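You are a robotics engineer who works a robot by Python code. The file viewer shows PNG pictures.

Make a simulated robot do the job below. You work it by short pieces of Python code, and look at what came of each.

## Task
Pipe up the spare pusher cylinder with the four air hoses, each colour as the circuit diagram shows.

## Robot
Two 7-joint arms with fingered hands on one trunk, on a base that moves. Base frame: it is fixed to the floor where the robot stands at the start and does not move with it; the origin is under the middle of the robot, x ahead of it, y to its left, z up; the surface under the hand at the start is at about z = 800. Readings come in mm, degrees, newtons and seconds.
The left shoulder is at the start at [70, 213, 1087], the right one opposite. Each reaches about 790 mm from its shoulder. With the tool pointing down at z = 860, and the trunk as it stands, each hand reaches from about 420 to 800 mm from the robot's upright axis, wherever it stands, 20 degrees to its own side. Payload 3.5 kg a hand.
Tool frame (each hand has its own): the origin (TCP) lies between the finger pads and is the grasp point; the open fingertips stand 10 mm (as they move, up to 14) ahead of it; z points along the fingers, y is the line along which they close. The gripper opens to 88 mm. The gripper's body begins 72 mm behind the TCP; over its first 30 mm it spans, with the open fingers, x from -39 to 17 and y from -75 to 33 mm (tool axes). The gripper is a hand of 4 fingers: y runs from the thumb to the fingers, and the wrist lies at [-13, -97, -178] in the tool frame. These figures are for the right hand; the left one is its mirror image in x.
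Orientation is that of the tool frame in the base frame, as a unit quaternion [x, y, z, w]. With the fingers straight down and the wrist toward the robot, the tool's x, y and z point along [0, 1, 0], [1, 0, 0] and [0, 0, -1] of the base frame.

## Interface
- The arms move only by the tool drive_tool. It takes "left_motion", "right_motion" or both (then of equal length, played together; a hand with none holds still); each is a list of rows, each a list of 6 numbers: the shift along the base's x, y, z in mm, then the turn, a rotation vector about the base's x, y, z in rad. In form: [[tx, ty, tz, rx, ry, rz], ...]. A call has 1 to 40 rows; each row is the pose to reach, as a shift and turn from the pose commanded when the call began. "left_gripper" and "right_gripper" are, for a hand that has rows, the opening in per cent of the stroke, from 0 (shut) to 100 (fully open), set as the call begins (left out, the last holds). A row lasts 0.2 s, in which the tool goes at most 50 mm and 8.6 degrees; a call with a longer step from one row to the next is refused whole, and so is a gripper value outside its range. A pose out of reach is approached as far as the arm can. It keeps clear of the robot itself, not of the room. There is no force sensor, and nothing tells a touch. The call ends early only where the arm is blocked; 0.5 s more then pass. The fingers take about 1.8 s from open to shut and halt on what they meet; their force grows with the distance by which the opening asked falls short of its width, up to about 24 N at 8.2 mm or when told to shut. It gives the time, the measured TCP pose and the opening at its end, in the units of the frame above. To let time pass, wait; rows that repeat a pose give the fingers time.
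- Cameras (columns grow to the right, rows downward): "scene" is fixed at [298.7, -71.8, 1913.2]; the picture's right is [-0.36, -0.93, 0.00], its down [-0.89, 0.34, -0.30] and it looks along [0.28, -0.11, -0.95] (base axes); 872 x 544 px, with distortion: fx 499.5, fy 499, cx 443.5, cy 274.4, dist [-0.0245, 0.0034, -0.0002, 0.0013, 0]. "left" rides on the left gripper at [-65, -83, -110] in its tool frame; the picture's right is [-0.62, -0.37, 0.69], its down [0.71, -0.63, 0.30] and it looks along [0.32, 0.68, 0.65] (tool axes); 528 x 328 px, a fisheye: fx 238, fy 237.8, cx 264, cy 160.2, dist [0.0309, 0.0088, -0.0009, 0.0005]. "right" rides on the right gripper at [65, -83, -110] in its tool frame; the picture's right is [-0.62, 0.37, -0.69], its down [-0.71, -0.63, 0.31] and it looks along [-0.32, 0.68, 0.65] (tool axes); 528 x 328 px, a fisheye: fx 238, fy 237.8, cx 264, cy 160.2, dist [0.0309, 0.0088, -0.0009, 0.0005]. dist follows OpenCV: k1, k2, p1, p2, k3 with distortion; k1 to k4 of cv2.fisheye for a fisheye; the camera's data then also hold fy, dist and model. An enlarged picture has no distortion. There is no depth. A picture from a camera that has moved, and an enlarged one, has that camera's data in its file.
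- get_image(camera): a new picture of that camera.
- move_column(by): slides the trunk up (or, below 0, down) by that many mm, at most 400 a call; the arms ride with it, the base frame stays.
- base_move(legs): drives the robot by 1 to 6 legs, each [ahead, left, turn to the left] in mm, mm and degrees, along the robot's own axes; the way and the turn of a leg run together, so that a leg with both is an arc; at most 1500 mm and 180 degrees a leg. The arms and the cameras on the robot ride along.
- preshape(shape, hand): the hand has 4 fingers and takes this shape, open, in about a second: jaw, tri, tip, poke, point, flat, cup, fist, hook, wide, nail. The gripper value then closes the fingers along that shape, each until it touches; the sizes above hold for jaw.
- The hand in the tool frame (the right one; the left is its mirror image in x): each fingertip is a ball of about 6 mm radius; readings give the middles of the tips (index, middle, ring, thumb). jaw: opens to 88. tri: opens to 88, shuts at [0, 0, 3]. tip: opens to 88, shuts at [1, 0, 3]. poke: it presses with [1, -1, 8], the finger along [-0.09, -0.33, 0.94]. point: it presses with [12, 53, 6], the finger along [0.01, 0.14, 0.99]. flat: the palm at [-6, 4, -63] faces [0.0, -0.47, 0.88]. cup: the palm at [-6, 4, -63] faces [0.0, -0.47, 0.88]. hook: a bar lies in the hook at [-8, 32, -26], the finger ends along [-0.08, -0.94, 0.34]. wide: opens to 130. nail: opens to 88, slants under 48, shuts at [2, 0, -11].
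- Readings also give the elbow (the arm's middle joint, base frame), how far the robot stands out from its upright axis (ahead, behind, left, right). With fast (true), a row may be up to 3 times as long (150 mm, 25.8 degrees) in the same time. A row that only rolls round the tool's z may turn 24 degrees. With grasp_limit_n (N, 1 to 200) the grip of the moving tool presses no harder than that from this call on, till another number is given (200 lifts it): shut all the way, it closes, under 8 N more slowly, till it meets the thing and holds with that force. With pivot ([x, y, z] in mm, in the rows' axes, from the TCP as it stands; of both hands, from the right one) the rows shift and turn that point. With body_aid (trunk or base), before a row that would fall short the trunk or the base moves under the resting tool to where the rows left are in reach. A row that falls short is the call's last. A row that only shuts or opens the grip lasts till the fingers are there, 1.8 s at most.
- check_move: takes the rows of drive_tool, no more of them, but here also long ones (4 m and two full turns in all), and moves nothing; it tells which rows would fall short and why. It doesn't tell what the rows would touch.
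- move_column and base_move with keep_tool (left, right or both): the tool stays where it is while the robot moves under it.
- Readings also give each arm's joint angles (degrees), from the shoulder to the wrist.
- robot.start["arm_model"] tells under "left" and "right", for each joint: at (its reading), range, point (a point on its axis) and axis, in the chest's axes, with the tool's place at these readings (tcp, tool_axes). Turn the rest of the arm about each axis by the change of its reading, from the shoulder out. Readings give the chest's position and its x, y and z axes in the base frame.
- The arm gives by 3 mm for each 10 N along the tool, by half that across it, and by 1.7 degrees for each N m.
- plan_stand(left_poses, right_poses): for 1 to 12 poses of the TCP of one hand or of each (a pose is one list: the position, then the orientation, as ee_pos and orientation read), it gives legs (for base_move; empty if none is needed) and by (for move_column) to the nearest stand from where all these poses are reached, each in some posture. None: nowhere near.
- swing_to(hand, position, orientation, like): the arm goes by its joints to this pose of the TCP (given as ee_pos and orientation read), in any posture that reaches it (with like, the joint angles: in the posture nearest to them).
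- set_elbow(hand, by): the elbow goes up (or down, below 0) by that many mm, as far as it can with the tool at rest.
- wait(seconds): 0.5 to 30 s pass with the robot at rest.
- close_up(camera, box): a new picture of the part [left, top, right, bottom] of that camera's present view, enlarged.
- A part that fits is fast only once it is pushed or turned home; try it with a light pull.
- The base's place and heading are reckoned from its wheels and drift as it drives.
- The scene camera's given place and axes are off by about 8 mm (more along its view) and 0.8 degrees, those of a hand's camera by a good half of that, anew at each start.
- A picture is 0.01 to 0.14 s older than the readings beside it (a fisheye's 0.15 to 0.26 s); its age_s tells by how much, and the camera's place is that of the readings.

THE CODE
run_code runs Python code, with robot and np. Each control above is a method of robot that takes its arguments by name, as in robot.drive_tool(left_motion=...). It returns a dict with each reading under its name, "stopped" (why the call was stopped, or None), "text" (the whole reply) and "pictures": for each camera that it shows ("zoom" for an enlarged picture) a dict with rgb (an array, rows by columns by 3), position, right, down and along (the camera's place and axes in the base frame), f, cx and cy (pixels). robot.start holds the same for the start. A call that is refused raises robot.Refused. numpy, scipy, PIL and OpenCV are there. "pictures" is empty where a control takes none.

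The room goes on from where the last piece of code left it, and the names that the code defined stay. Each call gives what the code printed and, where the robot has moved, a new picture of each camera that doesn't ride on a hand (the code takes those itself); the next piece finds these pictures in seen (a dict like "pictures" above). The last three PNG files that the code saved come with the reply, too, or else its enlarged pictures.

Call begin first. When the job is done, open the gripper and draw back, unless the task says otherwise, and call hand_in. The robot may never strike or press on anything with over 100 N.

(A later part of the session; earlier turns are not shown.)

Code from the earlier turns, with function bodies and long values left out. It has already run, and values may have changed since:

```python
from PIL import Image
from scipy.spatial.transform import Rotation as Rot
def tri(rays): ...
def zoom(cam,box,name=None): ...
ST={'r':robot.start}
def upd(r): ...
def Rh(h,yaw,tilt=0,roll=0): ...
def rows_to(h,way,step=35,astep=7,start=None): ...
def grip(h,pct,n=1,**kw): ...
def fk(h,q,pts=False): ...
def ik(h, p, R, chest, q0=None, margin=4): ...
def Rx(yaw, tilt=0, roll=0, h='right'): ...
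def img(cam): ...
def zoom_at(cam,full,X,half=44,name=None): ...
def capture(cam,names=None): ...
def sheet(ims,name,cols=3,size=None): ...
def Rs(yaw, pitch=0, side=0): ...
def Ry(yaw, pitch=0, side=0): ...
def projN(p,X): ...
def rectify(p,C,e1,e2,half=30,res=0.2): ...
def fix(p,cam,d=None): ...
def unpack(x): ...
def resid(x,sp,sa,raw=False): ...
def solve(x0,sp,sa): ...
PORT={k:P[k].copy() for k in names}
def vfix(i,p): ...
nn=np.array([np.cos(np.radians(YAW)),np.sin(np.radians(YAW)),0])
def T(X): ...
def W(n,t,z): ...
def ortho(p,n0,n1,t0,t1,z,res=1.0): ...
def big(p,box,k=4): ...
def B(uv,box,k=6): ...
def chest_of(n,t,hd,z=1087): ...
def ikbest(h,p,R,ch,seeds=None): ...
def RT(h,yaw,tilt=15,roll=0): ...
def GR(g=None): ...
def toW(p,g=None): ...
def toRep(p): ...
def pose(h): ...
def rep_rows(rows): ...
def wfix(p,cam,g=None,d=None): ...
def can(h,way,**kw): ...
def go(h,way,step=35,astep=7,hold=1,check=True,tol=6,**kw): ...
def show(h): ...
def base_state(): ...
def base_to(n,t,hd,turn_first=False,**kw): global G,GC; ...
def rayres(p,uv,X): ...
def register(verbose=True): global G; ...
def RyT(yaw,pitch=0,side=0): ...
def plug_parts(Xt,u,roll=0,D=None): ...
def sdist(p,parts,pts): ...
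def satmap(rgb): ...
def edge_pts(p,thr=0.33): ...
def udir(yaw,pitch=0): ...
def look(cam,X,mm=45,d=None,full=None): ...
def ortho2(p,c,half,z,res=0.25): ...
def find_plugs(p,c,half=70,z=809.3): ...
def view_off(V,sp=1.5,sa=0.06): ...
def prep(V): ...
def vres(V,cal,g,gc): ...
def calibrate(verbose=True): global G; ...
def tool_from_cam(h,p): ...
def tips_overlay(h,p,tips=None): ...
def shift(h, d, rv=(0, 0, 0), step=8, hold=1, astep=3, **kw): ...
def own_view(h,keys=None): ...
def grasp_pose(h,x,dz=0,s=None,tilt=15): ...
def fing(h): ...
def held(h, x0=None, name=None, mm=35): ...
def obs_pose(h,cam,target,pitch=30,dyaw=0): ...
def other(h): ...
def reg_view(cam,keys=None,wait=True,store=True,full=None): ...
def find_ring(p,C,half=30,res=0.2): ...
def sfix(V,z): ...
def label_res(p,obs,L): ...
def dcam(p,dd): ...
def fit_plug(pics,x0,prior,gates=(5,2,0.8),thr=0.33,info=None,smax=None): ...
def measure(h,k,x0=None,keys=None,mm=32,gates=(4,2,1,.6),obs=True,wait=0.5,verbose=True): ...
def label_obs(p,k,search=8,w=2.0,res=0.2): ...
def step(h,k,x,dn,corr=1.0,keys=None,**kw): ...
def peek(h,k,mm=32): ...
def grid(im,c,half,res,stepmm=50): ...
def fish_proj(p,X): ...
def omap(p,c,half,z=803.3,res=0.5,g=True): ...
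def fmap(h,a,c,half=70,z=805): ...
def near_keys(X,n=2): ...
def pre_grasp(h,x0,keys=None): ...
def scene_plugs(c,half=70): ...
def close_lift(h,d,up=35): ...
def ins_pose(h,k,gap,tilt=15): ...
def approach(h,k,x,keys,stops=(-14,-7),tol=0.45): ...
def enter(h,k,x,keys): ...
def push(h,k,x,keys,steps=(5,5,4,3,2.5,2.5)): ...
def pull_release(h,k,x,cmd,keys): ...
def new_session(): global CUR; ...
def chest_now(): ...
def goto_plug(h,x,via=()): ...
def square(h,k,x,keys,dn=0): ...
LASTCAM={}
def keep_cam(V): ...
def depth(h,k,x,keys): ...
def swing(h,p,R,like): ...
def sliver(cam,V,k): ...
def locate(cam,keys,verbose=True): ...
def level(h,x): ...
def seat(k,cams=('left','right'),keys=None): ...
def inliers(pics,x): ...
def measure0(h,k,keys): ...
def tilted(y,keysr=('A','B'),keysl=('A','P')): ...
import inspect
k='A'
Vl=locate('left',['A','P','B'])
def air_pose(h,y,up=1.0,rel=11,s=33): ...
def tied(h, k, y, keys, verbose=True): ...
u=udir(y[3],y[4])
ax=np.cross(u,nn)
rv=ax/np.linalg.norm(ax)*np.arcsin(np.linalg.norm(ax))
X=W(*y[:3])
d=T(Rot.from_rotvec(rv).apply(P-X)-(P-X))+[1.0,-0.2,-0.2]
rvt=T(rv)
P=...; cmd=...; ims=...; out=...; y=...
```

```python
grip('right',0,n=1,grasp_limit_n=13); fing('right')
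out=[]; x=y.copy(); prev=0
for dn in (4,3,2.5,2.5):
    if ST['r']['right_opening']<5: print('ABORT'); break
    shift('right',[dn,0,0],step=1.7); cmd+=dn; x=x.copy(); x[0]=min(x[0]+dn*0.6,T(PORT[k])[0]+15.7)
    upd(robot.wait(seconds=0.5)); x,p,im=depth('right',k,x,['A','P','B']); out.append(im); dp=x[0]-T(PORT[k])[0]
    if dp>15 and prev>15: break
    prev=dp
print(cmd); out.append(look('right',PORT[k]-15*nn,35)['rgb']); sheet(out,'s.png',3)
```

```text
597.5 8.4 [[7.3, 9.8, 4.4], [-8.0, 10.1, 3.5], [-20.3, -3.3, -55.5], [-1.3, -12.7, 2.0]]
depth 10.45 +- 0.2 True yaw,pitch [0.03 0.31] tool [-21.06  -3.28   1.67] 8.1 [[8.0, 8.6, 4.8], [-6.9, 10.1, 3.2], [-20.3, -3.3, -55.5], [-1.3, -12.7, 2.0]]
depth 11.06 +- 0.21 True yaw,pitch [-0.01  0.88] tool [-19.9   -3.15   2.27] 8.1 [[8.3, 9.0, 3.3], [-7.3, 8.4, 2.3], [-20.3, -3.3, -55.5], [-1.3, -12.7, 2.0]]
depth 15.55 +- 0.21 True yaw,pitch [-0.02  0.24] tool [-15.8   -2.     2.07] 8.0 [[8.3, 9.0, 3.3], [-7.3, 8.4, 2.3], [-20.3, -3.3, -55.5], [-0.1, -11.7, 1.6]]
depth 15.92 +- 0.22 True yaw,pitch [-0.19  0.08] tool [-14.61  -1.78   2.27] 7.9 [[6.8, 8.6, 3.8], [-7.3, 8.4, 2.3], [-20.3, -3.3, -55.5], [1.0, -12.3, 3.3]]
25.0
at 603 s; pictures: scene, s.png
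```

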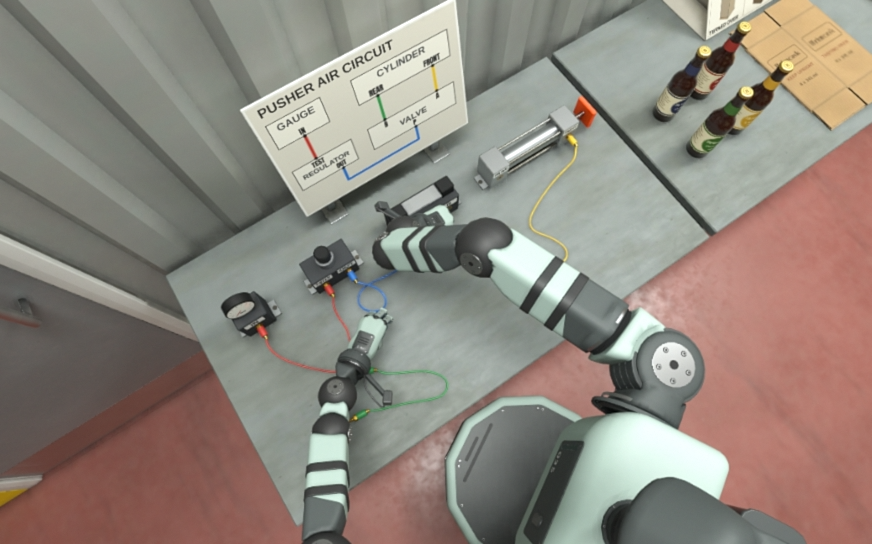

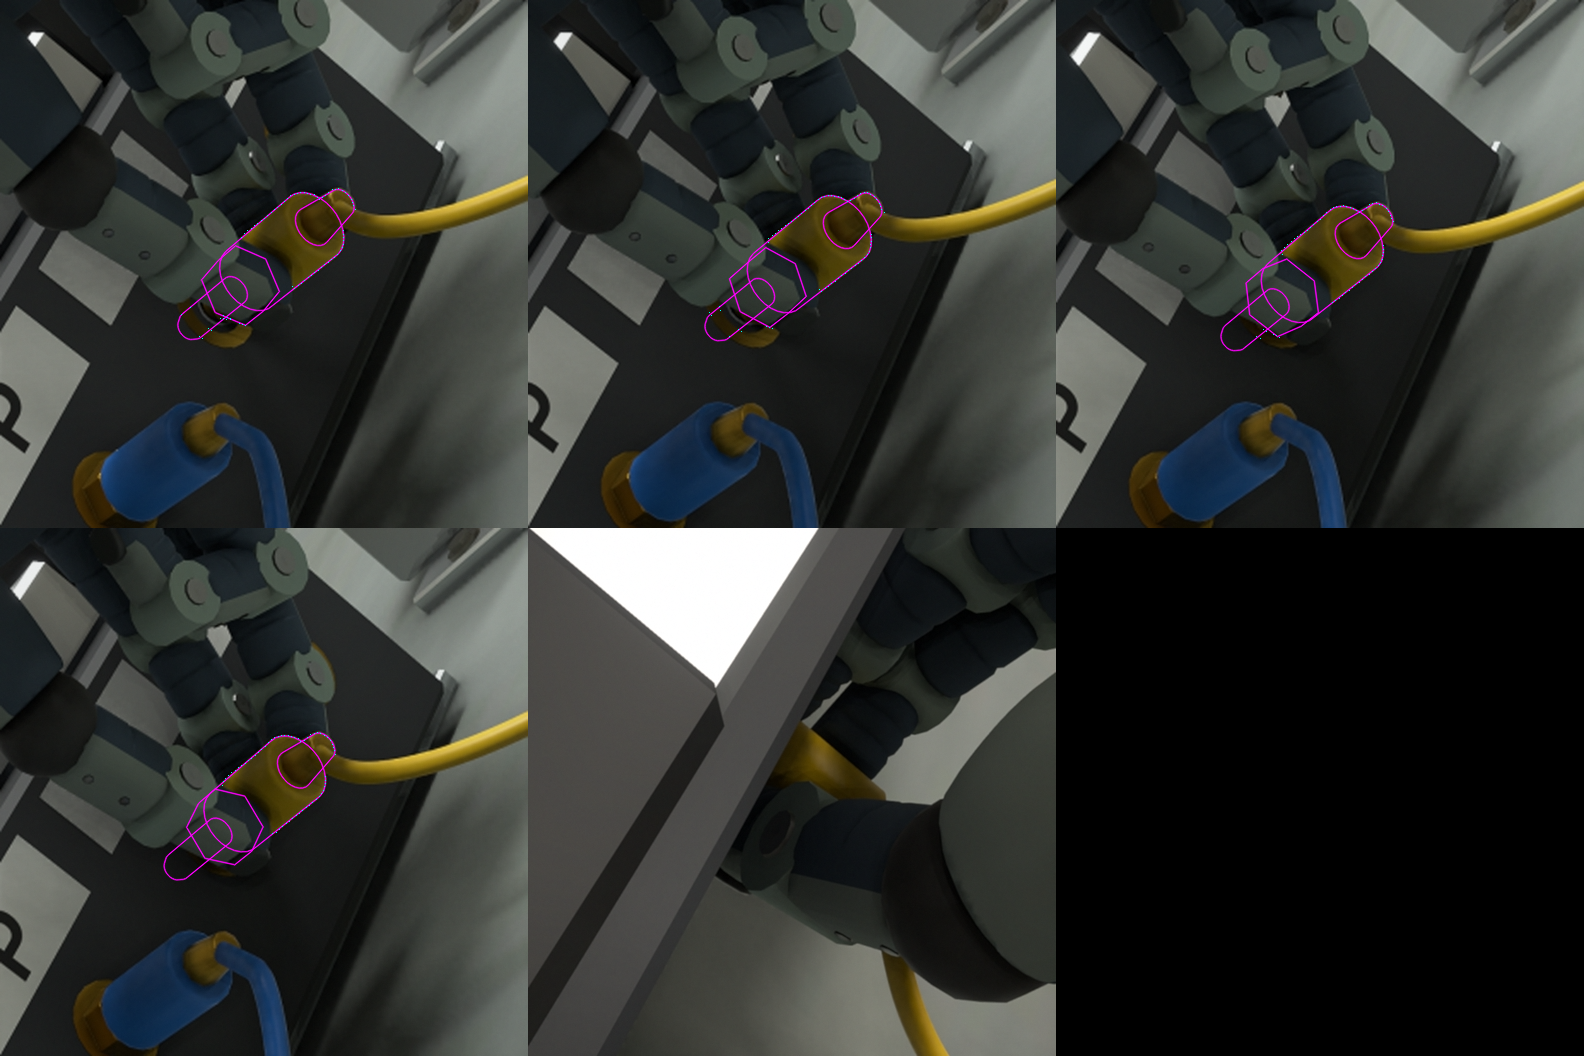

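```python
x,ims=pull_release('right',k,x,cmd,['A','P','B'])
ims2=seat('A',keys=['A','P','B'])
sheet(ims+ims2,'s.png',3)
```

```text
depth 16.29 +- 0.22 True yaw,pitch [-0.07  0.1 ] tool [-17.83  -3.15   3.17] 8.8 [[6.3, 10.2, 3.5], [-7.8, 9.6, 3.9], [-20.3, -3.3, -55.5], [2.3, -12.0, 4.0]]
608.5 23.7 [[7.5, 19.8, 3.3], [-7.3, 18.8, 3.8], [-20.8, -5.7, -47.8], [0.1, -20.6, 2.6]]
depth 15.95 +- 0.22 True yaw,pitch [-0.18 -0.15] tool [-73.4   -2.1   78.67] 23.7 [[7.5, 19.8, 3.3], [-7.3, 18.8, 3.8], [-20.8, -5.7, -47.8], [0.1, -20.6, 2.6]]
  left rings ['B'] labels [('A', 24), ('P', 24), ('B', 24)] off [-0.39  0.17 -0.21] chi 16.8
  right rings [] labels [('A', 24), ('P', 24), ('B', 24)] off [-0.55 -1.37  0.39] chi 16.3
A tip-port [15.96  0.23  0.89] sd [0.07 0.15 0.17] yaw,pitch [0.07 0.9 ]
at 612 s; pictures: scene, s.png
```

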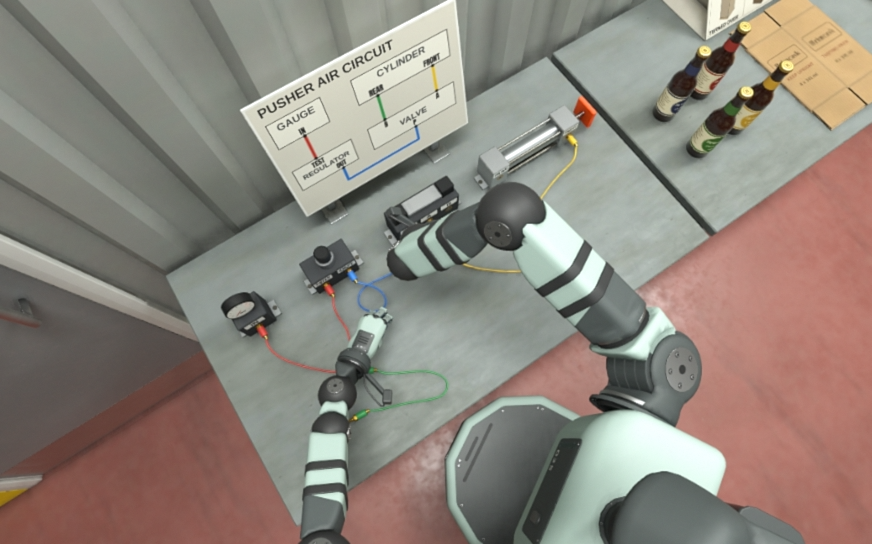

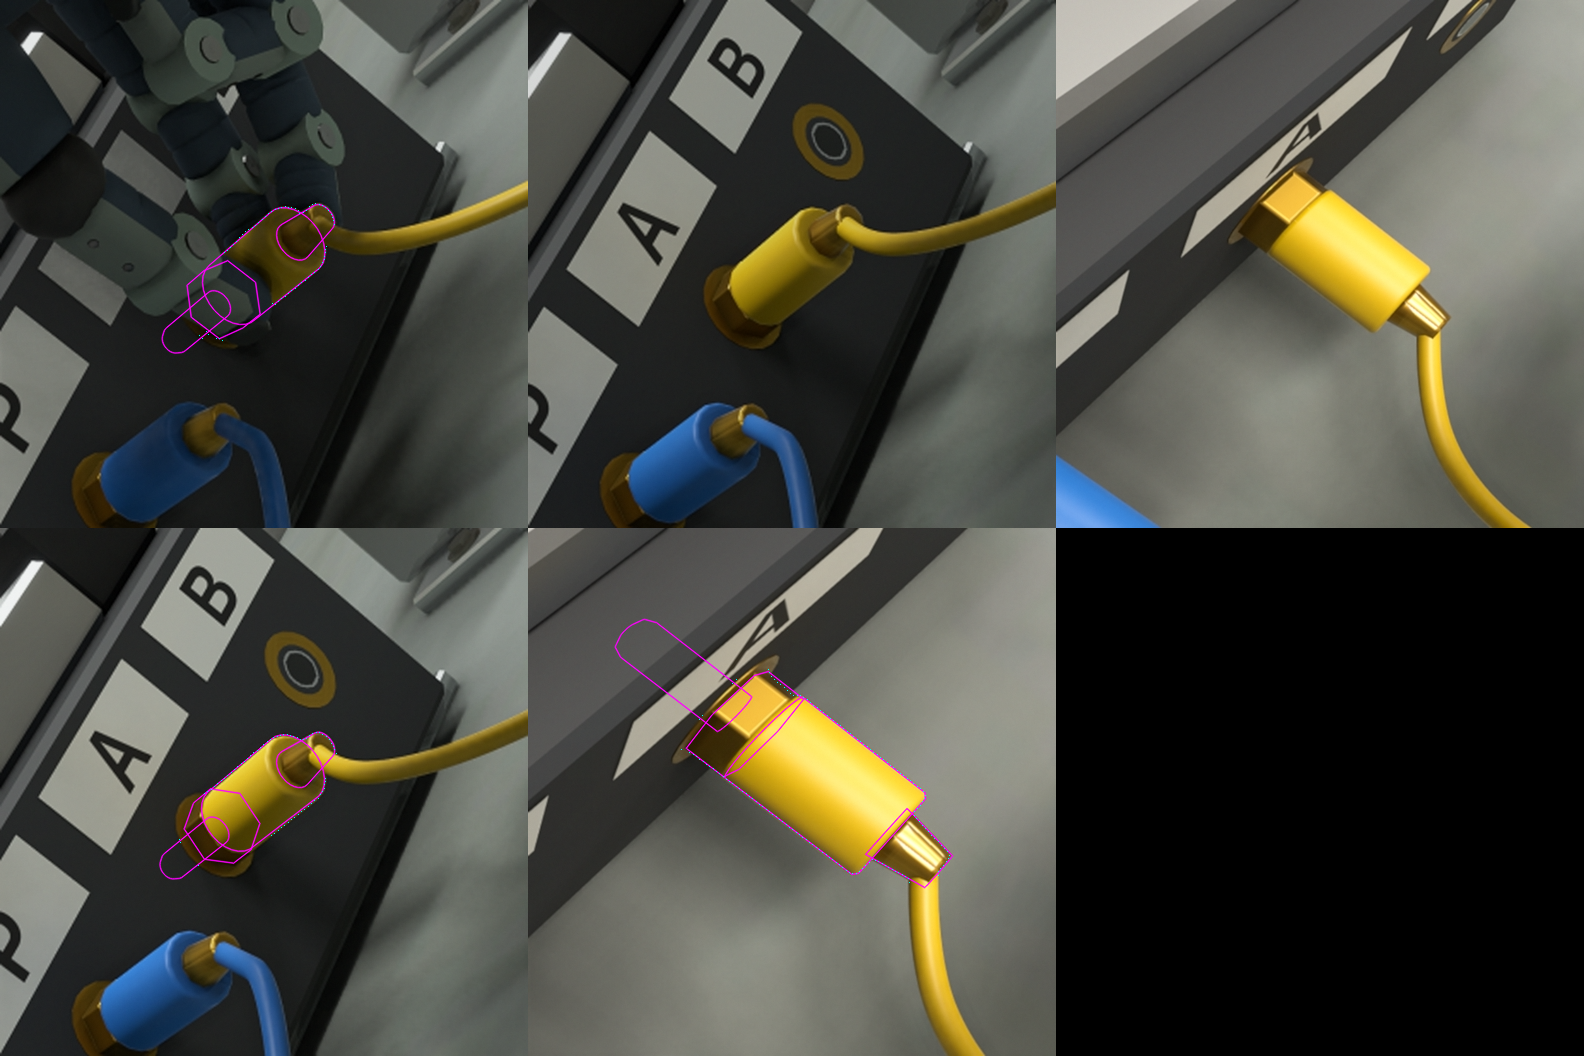

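```python
pl_,Rl_=pose('left'); print(T(pl_))
go('left',[(pl_+W(-30,30,70),Rl_)],step=25); show('left')
way=[(W(380,150,1030),RyT(-10,10))]
print(can('left',way))
pr_,Rr_=pose('right'); print(T(pr_))
print(can('right',[(W(420,-800,1000),RT('right',0,15))]))
```

```text
[ 537.64 -159.75  870.34]
left T [ 508.56 -128.57  941.94] yaw -144.0 tilt -0.1 roll 30.0 open 4.7 q [92.0, 20.8, 56.2, 88.6, -9.9, -14.0, -93.5] elb [ 194.  151. 1199.] None
every row is in reach
[ 623.09 -375.62  919.64]
every row is in reach
at 613 s; pictures: scene
```

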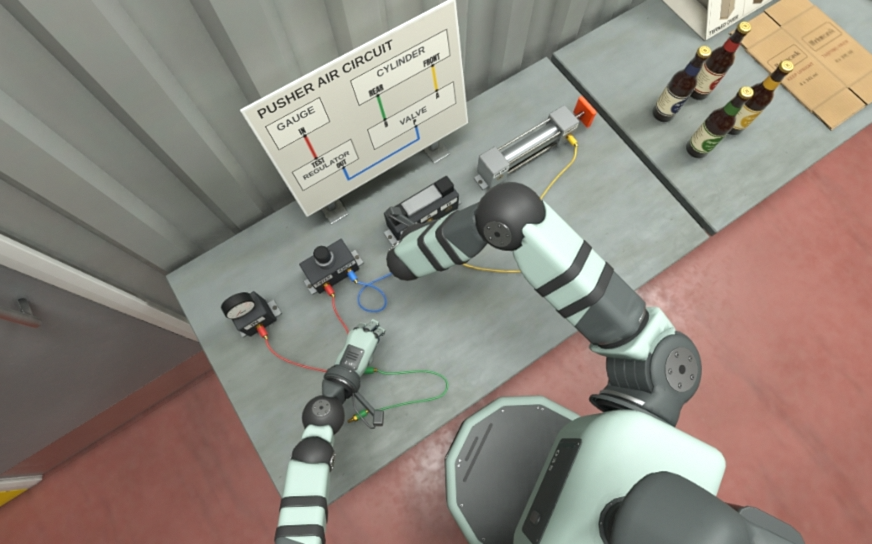

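```python
go('left',[(W(380,200,1030),RyT(-10,10))],step=35); show('left')
print(can('right',[(W(560,-400,1000),RT('right',0,15)),(W(300,-750,1030),RT('right',-20,15))]))
go('right',[(W(560,-400,1000),RT('right',0,15)),(W(300,-750,1030),RT('right',-20,15))],step=35); show('right')
upd(robot.wait(seconds=0.5))
p=wfix(img('scene'),'scene',None,None)
from PIL import Image
Image.fromarray(omap(p,W(560,-340,803),560,res=0.8)[350:1100]).save('m.png')
```

```text
left T [ 378.91  197.4  1030.94] yaw -100.1 tilt 0.2 roll 10.2 open 4.7 q [129.1, 62.9, 44.7, 106.9, 28.1, -8.5, -79.9] elb [ -19.  228. 1284.] None
right hand would fall short: row 8, 9, 10, 11, 12, 13, 14, 15, 16 (row 8: joint 4 at its end (1 is at the shoulder); short by 9.0 mm and 0.0 degrees; the last pose is in reach with the trunk moved by -100.0 mm; with body_aid the robot looks for a place from which the rows are in reach)
CHECK: right hand would fall short: row 8, 9, 10, 11, 12, 13, 14, 15, 16, 17 (row 8: joint 4 at its end (1 is at the shoulder); short by 9.0 mm and 0.0 degrees; the last pose is in reach with the trunk moved by -100.0 mm; with body_aid the robot looks for a place from which the rows are in reach)
right fingertips at the last pose, as now bent (base frame): [[463.0, -686.0, 1027.0], [450.0, -685.0, 1023.0], [426.0, -657.0, 1069.0], [460.0, -647.0, 1026.0]]
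Traceback (most recent call last):
  File "code122", line 3, in <module>
    go('right',[(W(560,-400,1000),RT('right',0,15)),(W(300,-750,1030),RT('right',-20,15))],step=35); show('right')
    ~~^^^^^^^^^^^^^^^^^^^^^^^^^^^^^^^^^^^^^^^^^^^^^^^^^^^^^^^^^^^^^^^^^^^^^^^^^^^^^^^^^^^^^^^^^^^^^
  File "code23", line 30, in go
    print('CHECK:',c['text']); raise RuntimeError('unreachable')
                               ^^^^^^^^^^^^^^^^^^^^^^^^^^^^^^^^^
RuntimeError: unreachable
at 616 s; pictures: scene
```

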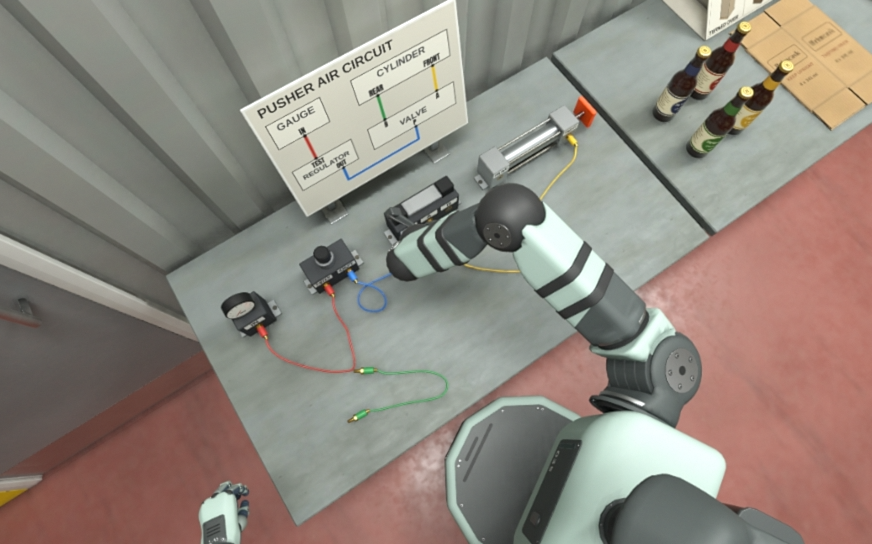

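```python
way=[(W(560,-450,950),RT('right',0,15)),(W(420,-800,950),RT('right',-20,15))]
print(can('right',way))
go('right',way,step=35); show('right')
upd(robot.wait(seconds=0.5))
p=wfix(img('scene'),'scene',None,None)
from PIL import Image
Image.fromarray(omap(p,W(560,-340,803),560,res=0.8)[350:1100]).save('m.png')
```

```text
every row is in reach
right T [ 419.28 -799.84  947.44] yaw -20.1 tilt 14.6 roll -0.2 open 23.7 q [152.2, 40.0, -66.8, 119.8, 17.5, 12.0, 73.5] elb [ 377. -569. 1382.] None
at 620 s; pictures: scene, m.png
```

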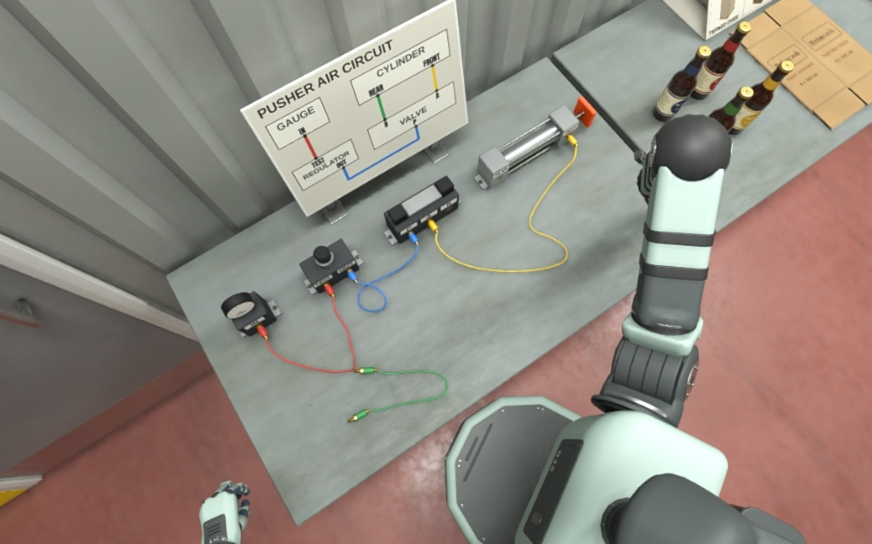

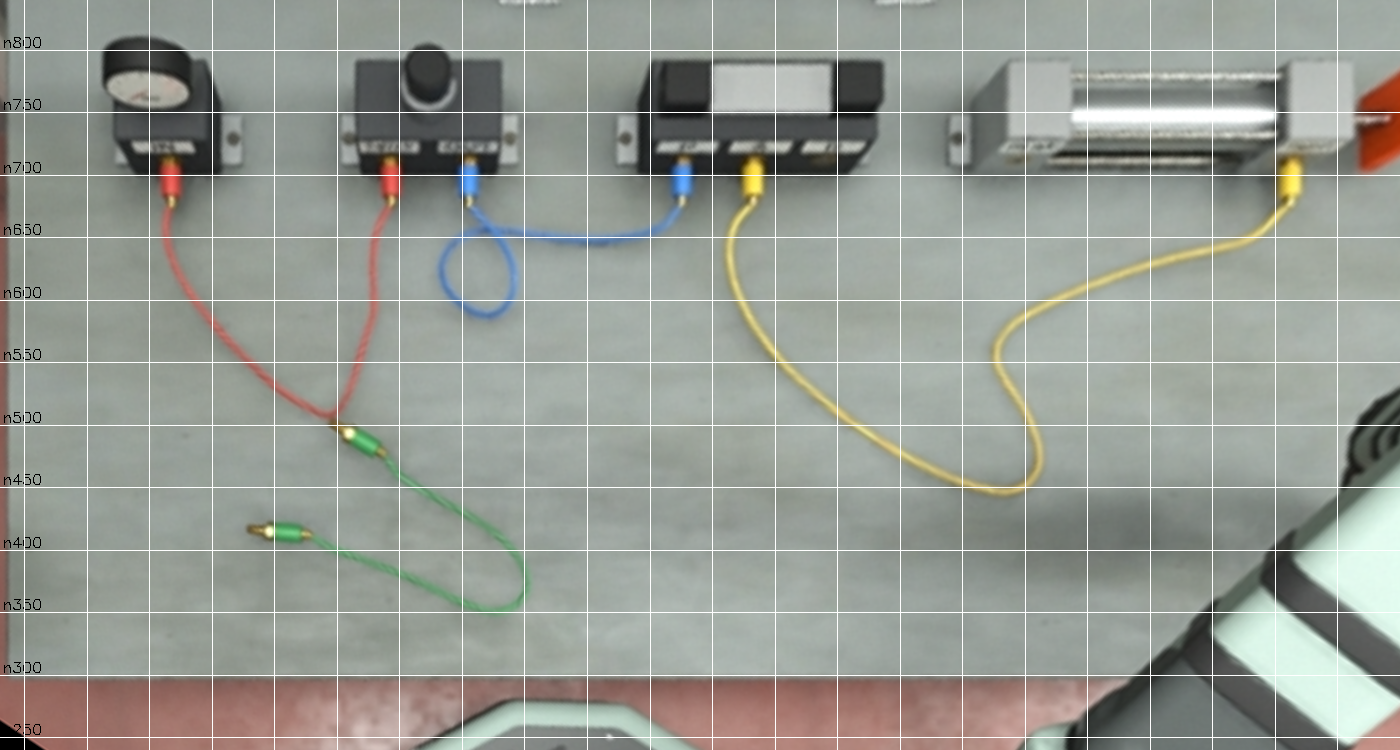

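```python
G1=scene_plugs(W(490,-65,808),60); G2=scene_plugs(W(413,0,808),50)
x=G1[0]
via=[(W(520,-560,950),RT('right',0,15)),(W(520,-300,950),RT('right',30,15))]
way=via+[grasp_pose('right',x,70),grasp_pose('right',x,0)]
print(can('right',via)); print(can('right',way))
way2=way+[grasp_pose('right',x,60),(W(570,-200,900),RT('right',25,15)),(W(580,-400,900),RT('right',0,15)),ins_pose('right','REAR',25),ins_pose('right','REAR',-25)]
print(can('right',way2))
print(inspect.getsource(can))
```

```text
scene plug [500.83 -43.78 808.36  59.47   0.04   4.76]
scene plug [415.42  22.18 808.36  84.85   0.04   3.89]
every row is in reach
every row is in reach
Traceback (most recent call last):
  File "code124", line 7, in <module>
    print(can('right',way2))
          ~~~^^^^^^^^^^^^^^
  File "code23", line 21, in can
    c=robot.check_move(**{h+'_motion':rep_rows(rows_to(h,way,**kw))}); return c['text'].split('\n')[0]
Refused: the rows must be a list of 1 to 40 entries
at 620 s; pictures: scene, 1826_zoom.png, 1828_zoom.png
```

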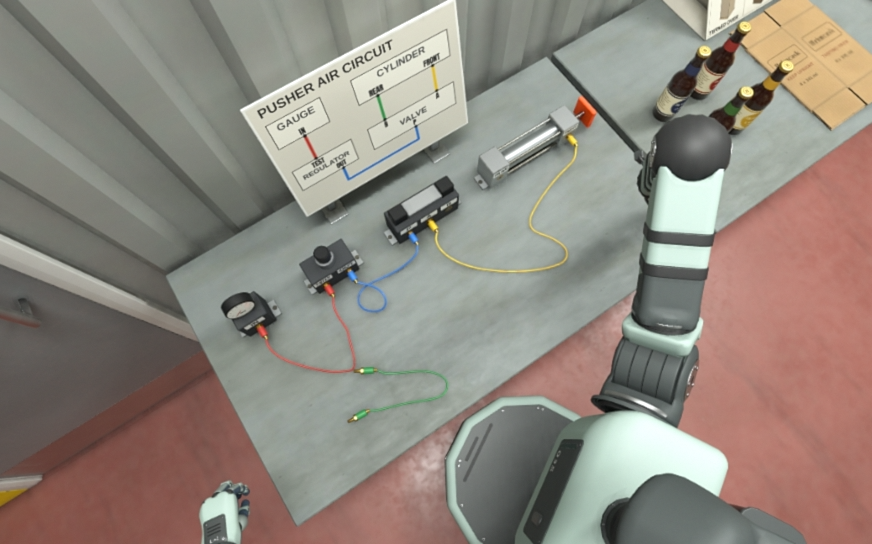

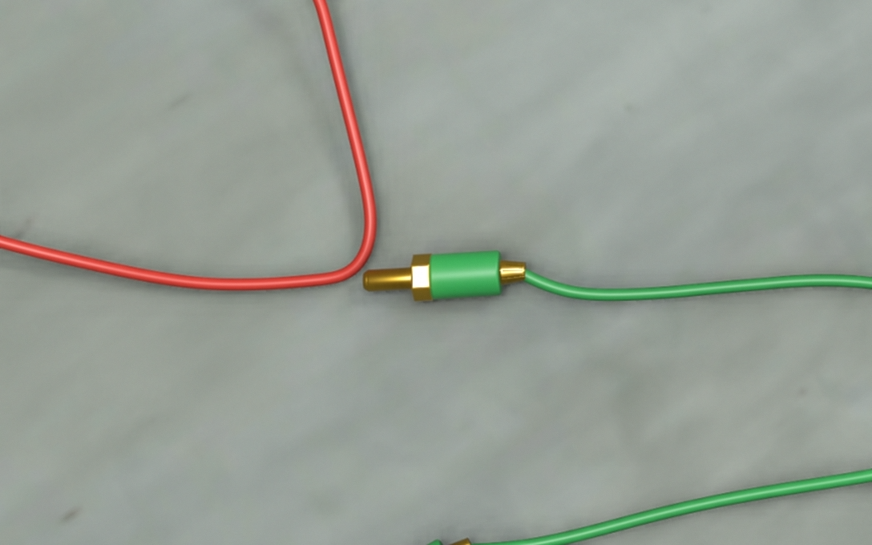

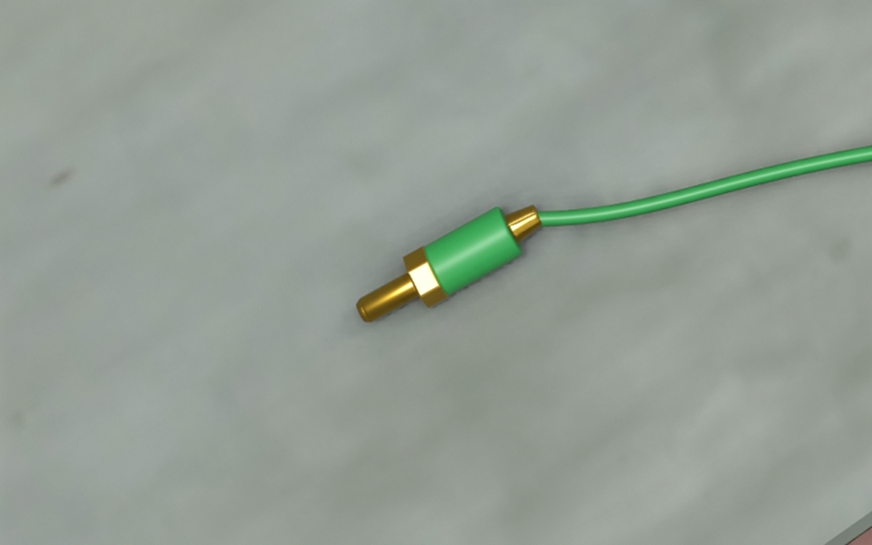

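```python
print(can('right',way2,step=150,astep=25))
op=obs_pose('left',PORT['REAR']+W(-286,277,84),PORT['REAR'],30,-9); print(T(op[0]))
print(can('left',[(op[0]+W(-40,60,90),op[1]),op],step=100,astep=20))
```

```text
every row is in reach
[ 539.77 -362.89  872.34]
every row is in reach
at 620 s; pictures: scene
```

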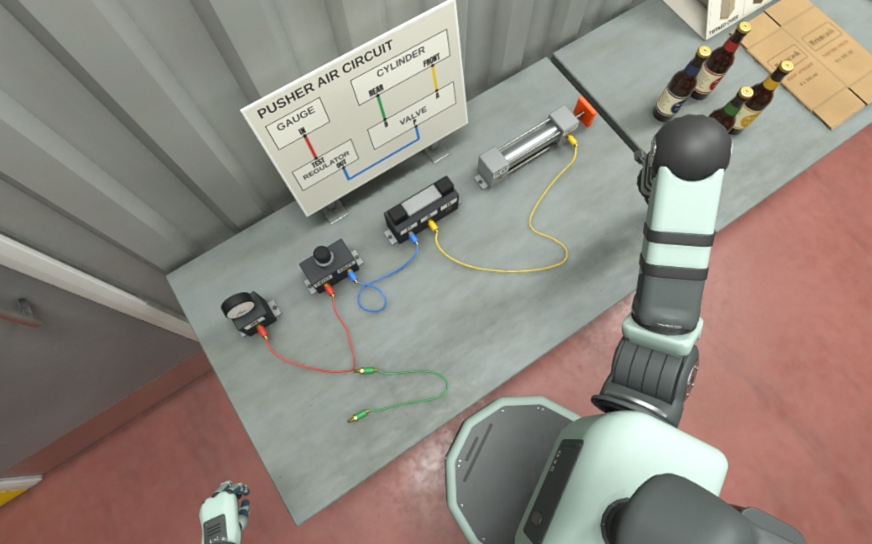

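```python
go('right',via,step=35); show('right')
x,d,ims=goto_plug('right',G1[0]); show('right'); sheet(ims,'s.png',2)
```

```text
right T [ 523.45 -301.48  951.24] yaw 29.8 tilt 15.1 roll 0.2 open 23.7 q [136.1, -11.9, 14.3, 126.8, 41.4, -4.5, 107.2] elb [ 345. -270. 1391.] None
right T [481.86 -73.16 832.44] yaw 59.8 tilt 15.0 roll 0.5 open 23.7 q [99.6, -19.4, 38.9, 84.2, 68.9, 9.9, 78.7] elb [ 368. -205. 1228.] None
  right rings [] labels [('TEST', 24), ('OUT', 24)] off [-2.06  0.64  0.11] chi 8.7
plug [500.59 -43.82 808.45  59.09  -0.05  -8.81] tool [481.86 -72.36 832.63] shift [  1.78   0.22 -20.23] turn [ 0.07  0.34 -0.49]
  right rings [] labels [('TEST', 19), ('OUT', 24)] off [-0.49  0.77  1.7 ] chi 9.5
plug [501.04 -44.08 808.29  59.54   0.43 -10.78] tool [483.89 -71.35 817.33] shift [ 0.43 -1.18 -4.93] turn [-0.14 -0.23  0.43]
right T [484.62 -71.58 817.24] yaw 59.0 tilt 15.1 roll -0.1 open 23.7 q [97.0, -18.8, 39.3, 81.5, 69.3, 10.9, 77.1] elb [ 373. -206. 1212.] None
at 631 s; pictures: scene, s.png
```

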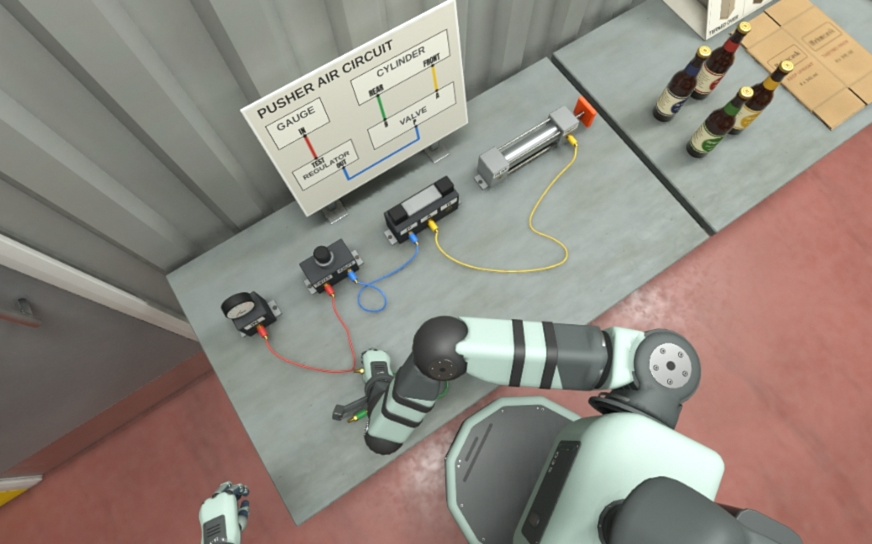

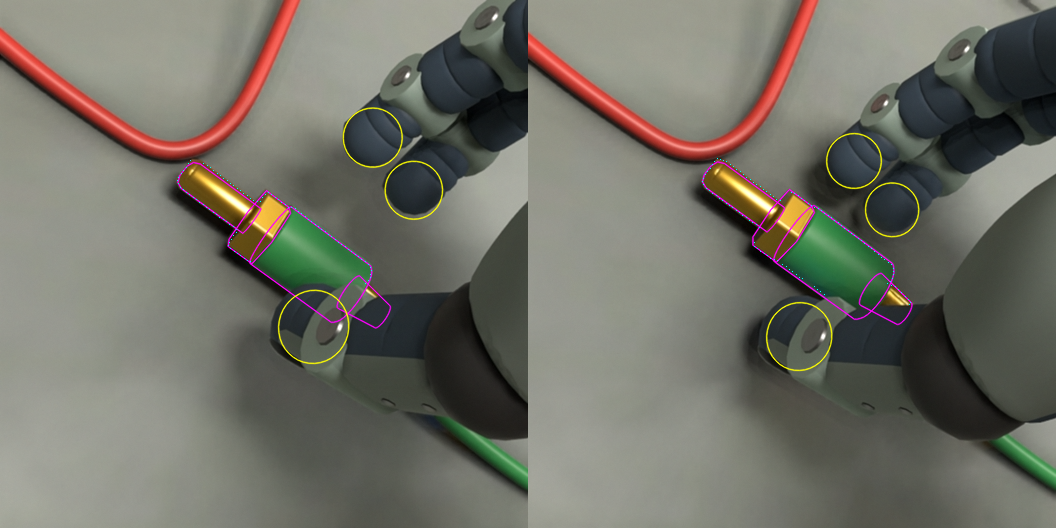

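```python
rv=(RT('right',59.3,11)*pose('right')[1].inv()).as_rotvec(); print(np.degrees(T(rv)))
shift('right',[d[0],d[1],0],rv,step=3,astep=2.5)
upd(robot.wait(seconds=0.5))
x,d,rv,im=pre_grasp('right',x)
ims=close_lift('right',d+[0,0,-0.9],up=50); show('right'); sheet([im]+ims,'s.png',3)
```

```text
[-3.59  1.99  0.22]
  right rings [] labels [('TEST', 17), ('OUT', 24)] off [-0.63  0.76 -0.58] chi 9.4
plug [501.31 -43.99 807.92  60.     0.87 -10.99] tool [484.1  -73.1  817.66] shift [ 0.71  0.54 -5.26] turn [ 3.48 -2.13  0.61]
635.8 7.3 [[7.6, 10.1, 4.1], [-8.0, 10.5, 2.0], [-21.1, -5.1, -52.2], [0.0, -11.7, 3.1]]
639.4 7.9 [[7.6, 10.1, 4.1], [-7.4, 11.1, 3.0], [-19.8, -2.4, -55.4], [0.0, -11.7, 3.1]]
right T [486.13 -72.15 860.14] yaw 59.3 tilt 11.0 roll 0.0 open 7.9 q [104.1, -17.6, 43.2, 84.2, 72.0, 3.8, 72.7] elb [ 373. -209. 1245.] None
at 639 s; pictures: scene, s.png
```

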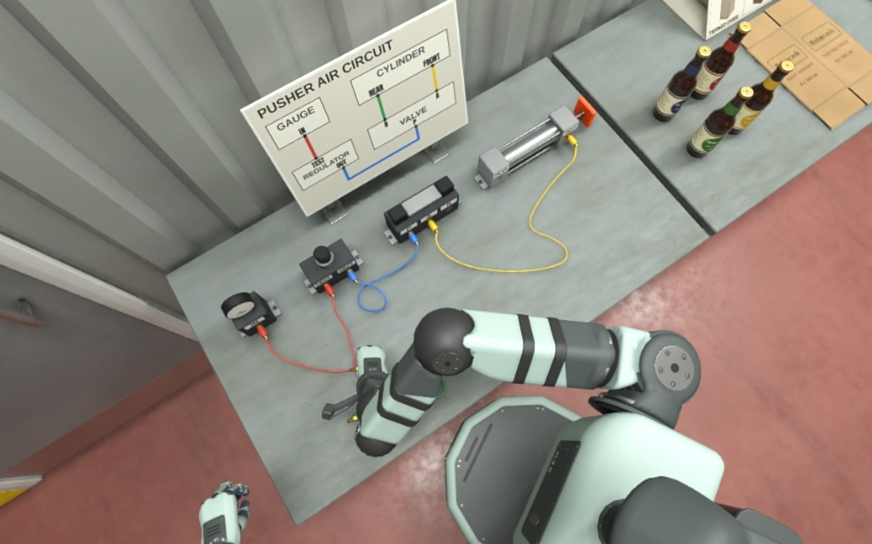

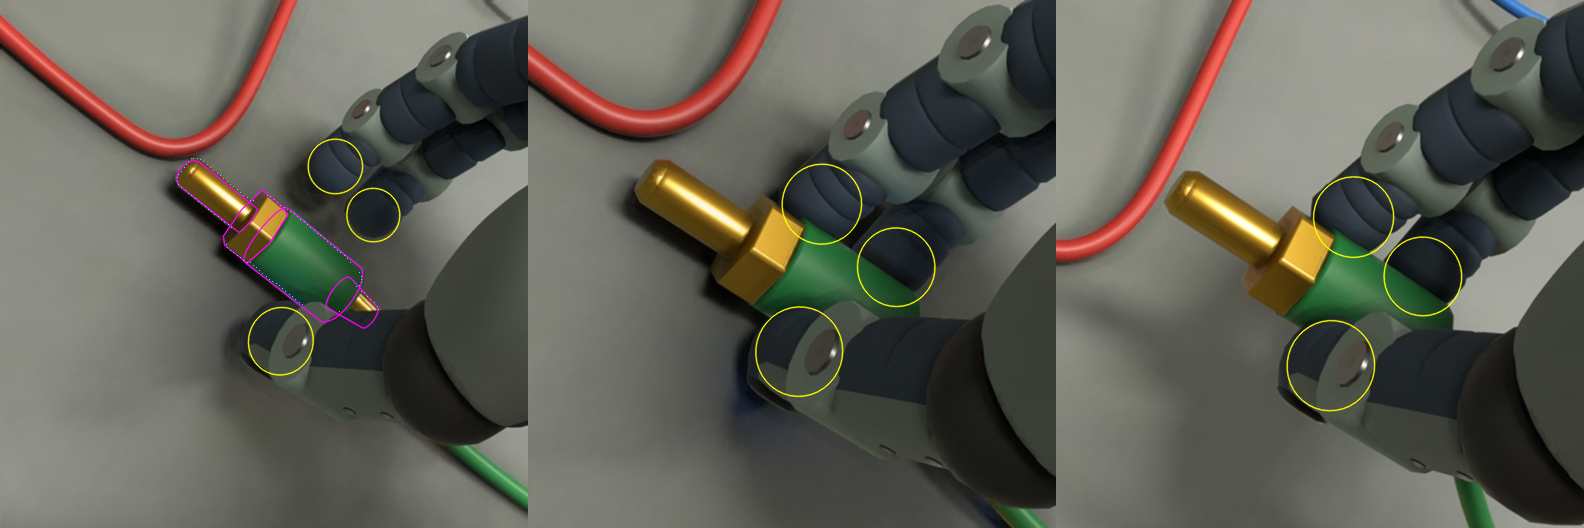

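```python
go('right',[(W(530,-110,910),RT('right',30,11)),(W(565,-220,925),RT('right',0,11)),(W(575,-400,905),RT('right',-5,11))],step=30,astep=7)
show('right'); fing('right')
z=look('scene',W(480,-200,810),260)
sheet([z['rgb'],tips_overlay('right',held('right'))],'s.png',2)
```

```text
right T [ 574.41 -400.07  907.04] yaw -4.8 tilt 10.8 roll 0.1 open 7.8 q [119.6, 14.4, 16.0, 103.6, 61.9, -17.4, 103.9] elb [ 449. -367. 1319.] None
643.5 7.8 [[7.6, 10.1, 4.1], [-7.4, 11.1, 3.0], [-19.8, -2.4, -55.4], [1.2, -12.1, 3.2]]
at 644 s; pictures: scene, s.png
```

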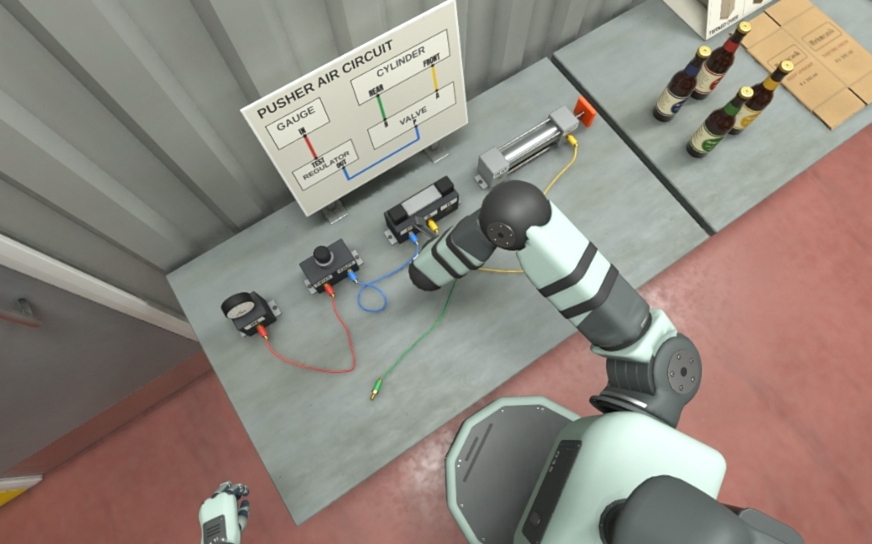

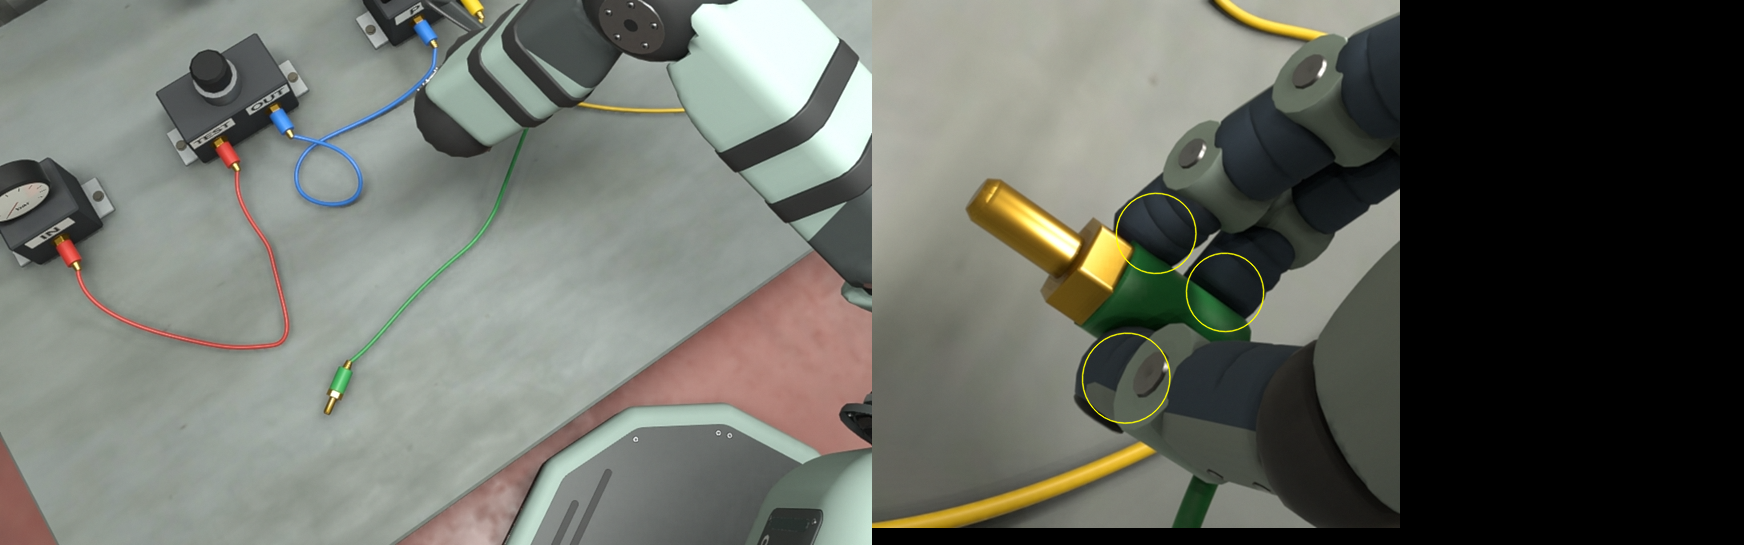

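```python
k='REAR'; ks=['REAR','B']
ip=ins_pose('right',k,25,tilt=12)
go('right',[(ip[0]+W(-25,10,25),ip[1]),ip],step=30); show('right')
go('left',[(op[0]+W(-40,120,100),op[1]),op],step=45,astep=8); show('left')
x,pics,ims,Vs=measure0('right',k,ks); fing('right'); sheet(ims,'s.png',2)
```

```text
right T [ 639.34 -582.65  844.94] yaw -0.5 tilt 11.9 roll 0.0 open 6.5 q [112.3, 33.9, -3.0, 89.5, 45.0, -1.2, 80.2] elb [ 467. -468. 1272.] None
left T [ 541.66 -364.58  870.34] yaw -142.7 tilt -0.1 roll 29.7 open 4.7 q [76.0, -16.7, 58.1, 61.6, -7.5, 1.2, -89.0] elb [ 269.  -33. 1120.] None
  right rings ['REAR'] labels [('REAR', 20)] off [-0.52 -1.63  1.21] chi 5.6
  left rings ['REAR'] labels [('REAR', 22)] off [-0.27  0.02  0.55] chi 2.5
tip-port [-22.63   1.03  -0.84] sd [0.14 0.18 0.08] yaw,pitch [4.14 0.57] tool [ 640.44 -582.27  843.01] in hand [31.79 -5.02  9.32]
[278, 195]
[-22.66   1.02  -0.84] [4.12 0.54] [276, 195]
[-22.66   1.02  -0.84] [4.13 0.54] [276, 195]
[-22.66   1.02  -0.84] [4.13 0.55] [276, 195]
  right rings ['REAR'] labels [('REAR', 20)] off [-0.52 -1.64  1.19] chi 5.4
  left rings ['REAR'] labels [('REAR', 22)] off [-0.26  0.01  0.55] chi 2.4
tip-port [-22.62   1.04  -0.84] sd [0.14 0.18 0.09] yaw,pitch [4.16 0.6 ] tool [ 640.44 -582.25  843.03] in hand [31.8  -5.01  9.33]
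650.8 5.9 [[7.7, 8.9, 4.6], [-6.4, 9.9, 3.7], [-19.8, -2.4, -55.4], [0.1, -12.7, 2.5]]
at 651 s; pictures: scene, s.png
```

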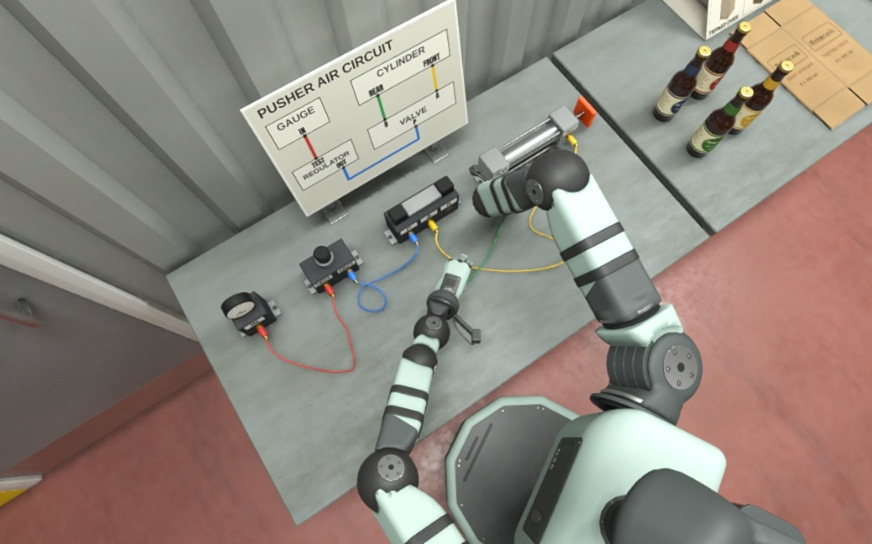

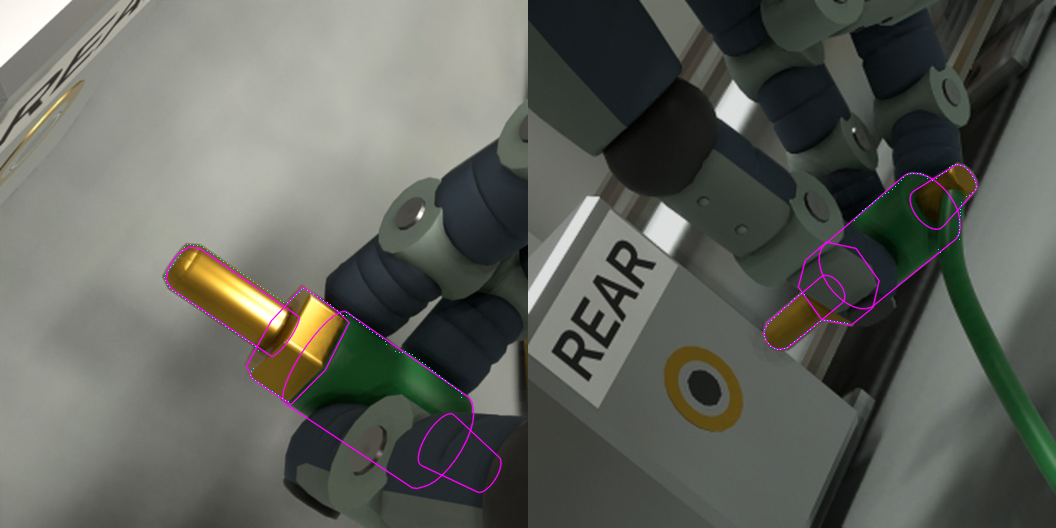

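```python
keep_cam(Vs[1])
x,pics,ims,Vs=square('right',k,x,ks,dn=5); fing('right')
x,ims,Vs=approach('right',k,x,ks,stops=(-7,)); fing('right'); show('right'); sheet(ims,'s.png',2)
```

```text
right rings ['REAR'] labels [] off [ 0.07 -0.09  0.06] chi 0.0
  left rings ['REAR'] labels [('REAR', 20)] off [-0.52  0.35  0.55] chi 2.1
tip-port [-18.88   1.93   0.82] sd [0.15 0.18 0.09] yaw,pitch [0.72 0.42] tool [ 643.92 -580.07  843.68] in hand [32.   -5.85  8.24]
652.9 5.9 [[7.7, 8.9, 4.6], [-6.4, 9.9, 3.7], [-19.8, -2.4, -55.4], [0.1, -12.7, 2.5]]
  right rings [] labels [] off [0. 0. 0.] chi 0.0
  left rings [] labels [] off [0. 0. 0.] chi 0.0
tip-port [-10.06   2.62   1.26] sd [0.64 0.75 0.24] yaw,pitch [-0.28  0.33] tool [ 652.52 -580.74  841.47] in hand [32.65 -7.29  5.6 ]
655.0 5.9 [[7.7, 8.9, 4.6], [-6.4, 9.9, 3.7], [-19.8, -2.4, -55.4], [0.1, -12.7, 2.5]]
right T [ 655.4  -581.05  844.34] yaw -4.2 tilt 11.8 roll -0.2 open 5.9 q [110.6, 32.8, -1.7, 83.5, 46.6, -7.4, 80.5] elb [ 477. -458. 1263.] None
at 655 s; pictures: scene, s.png
```

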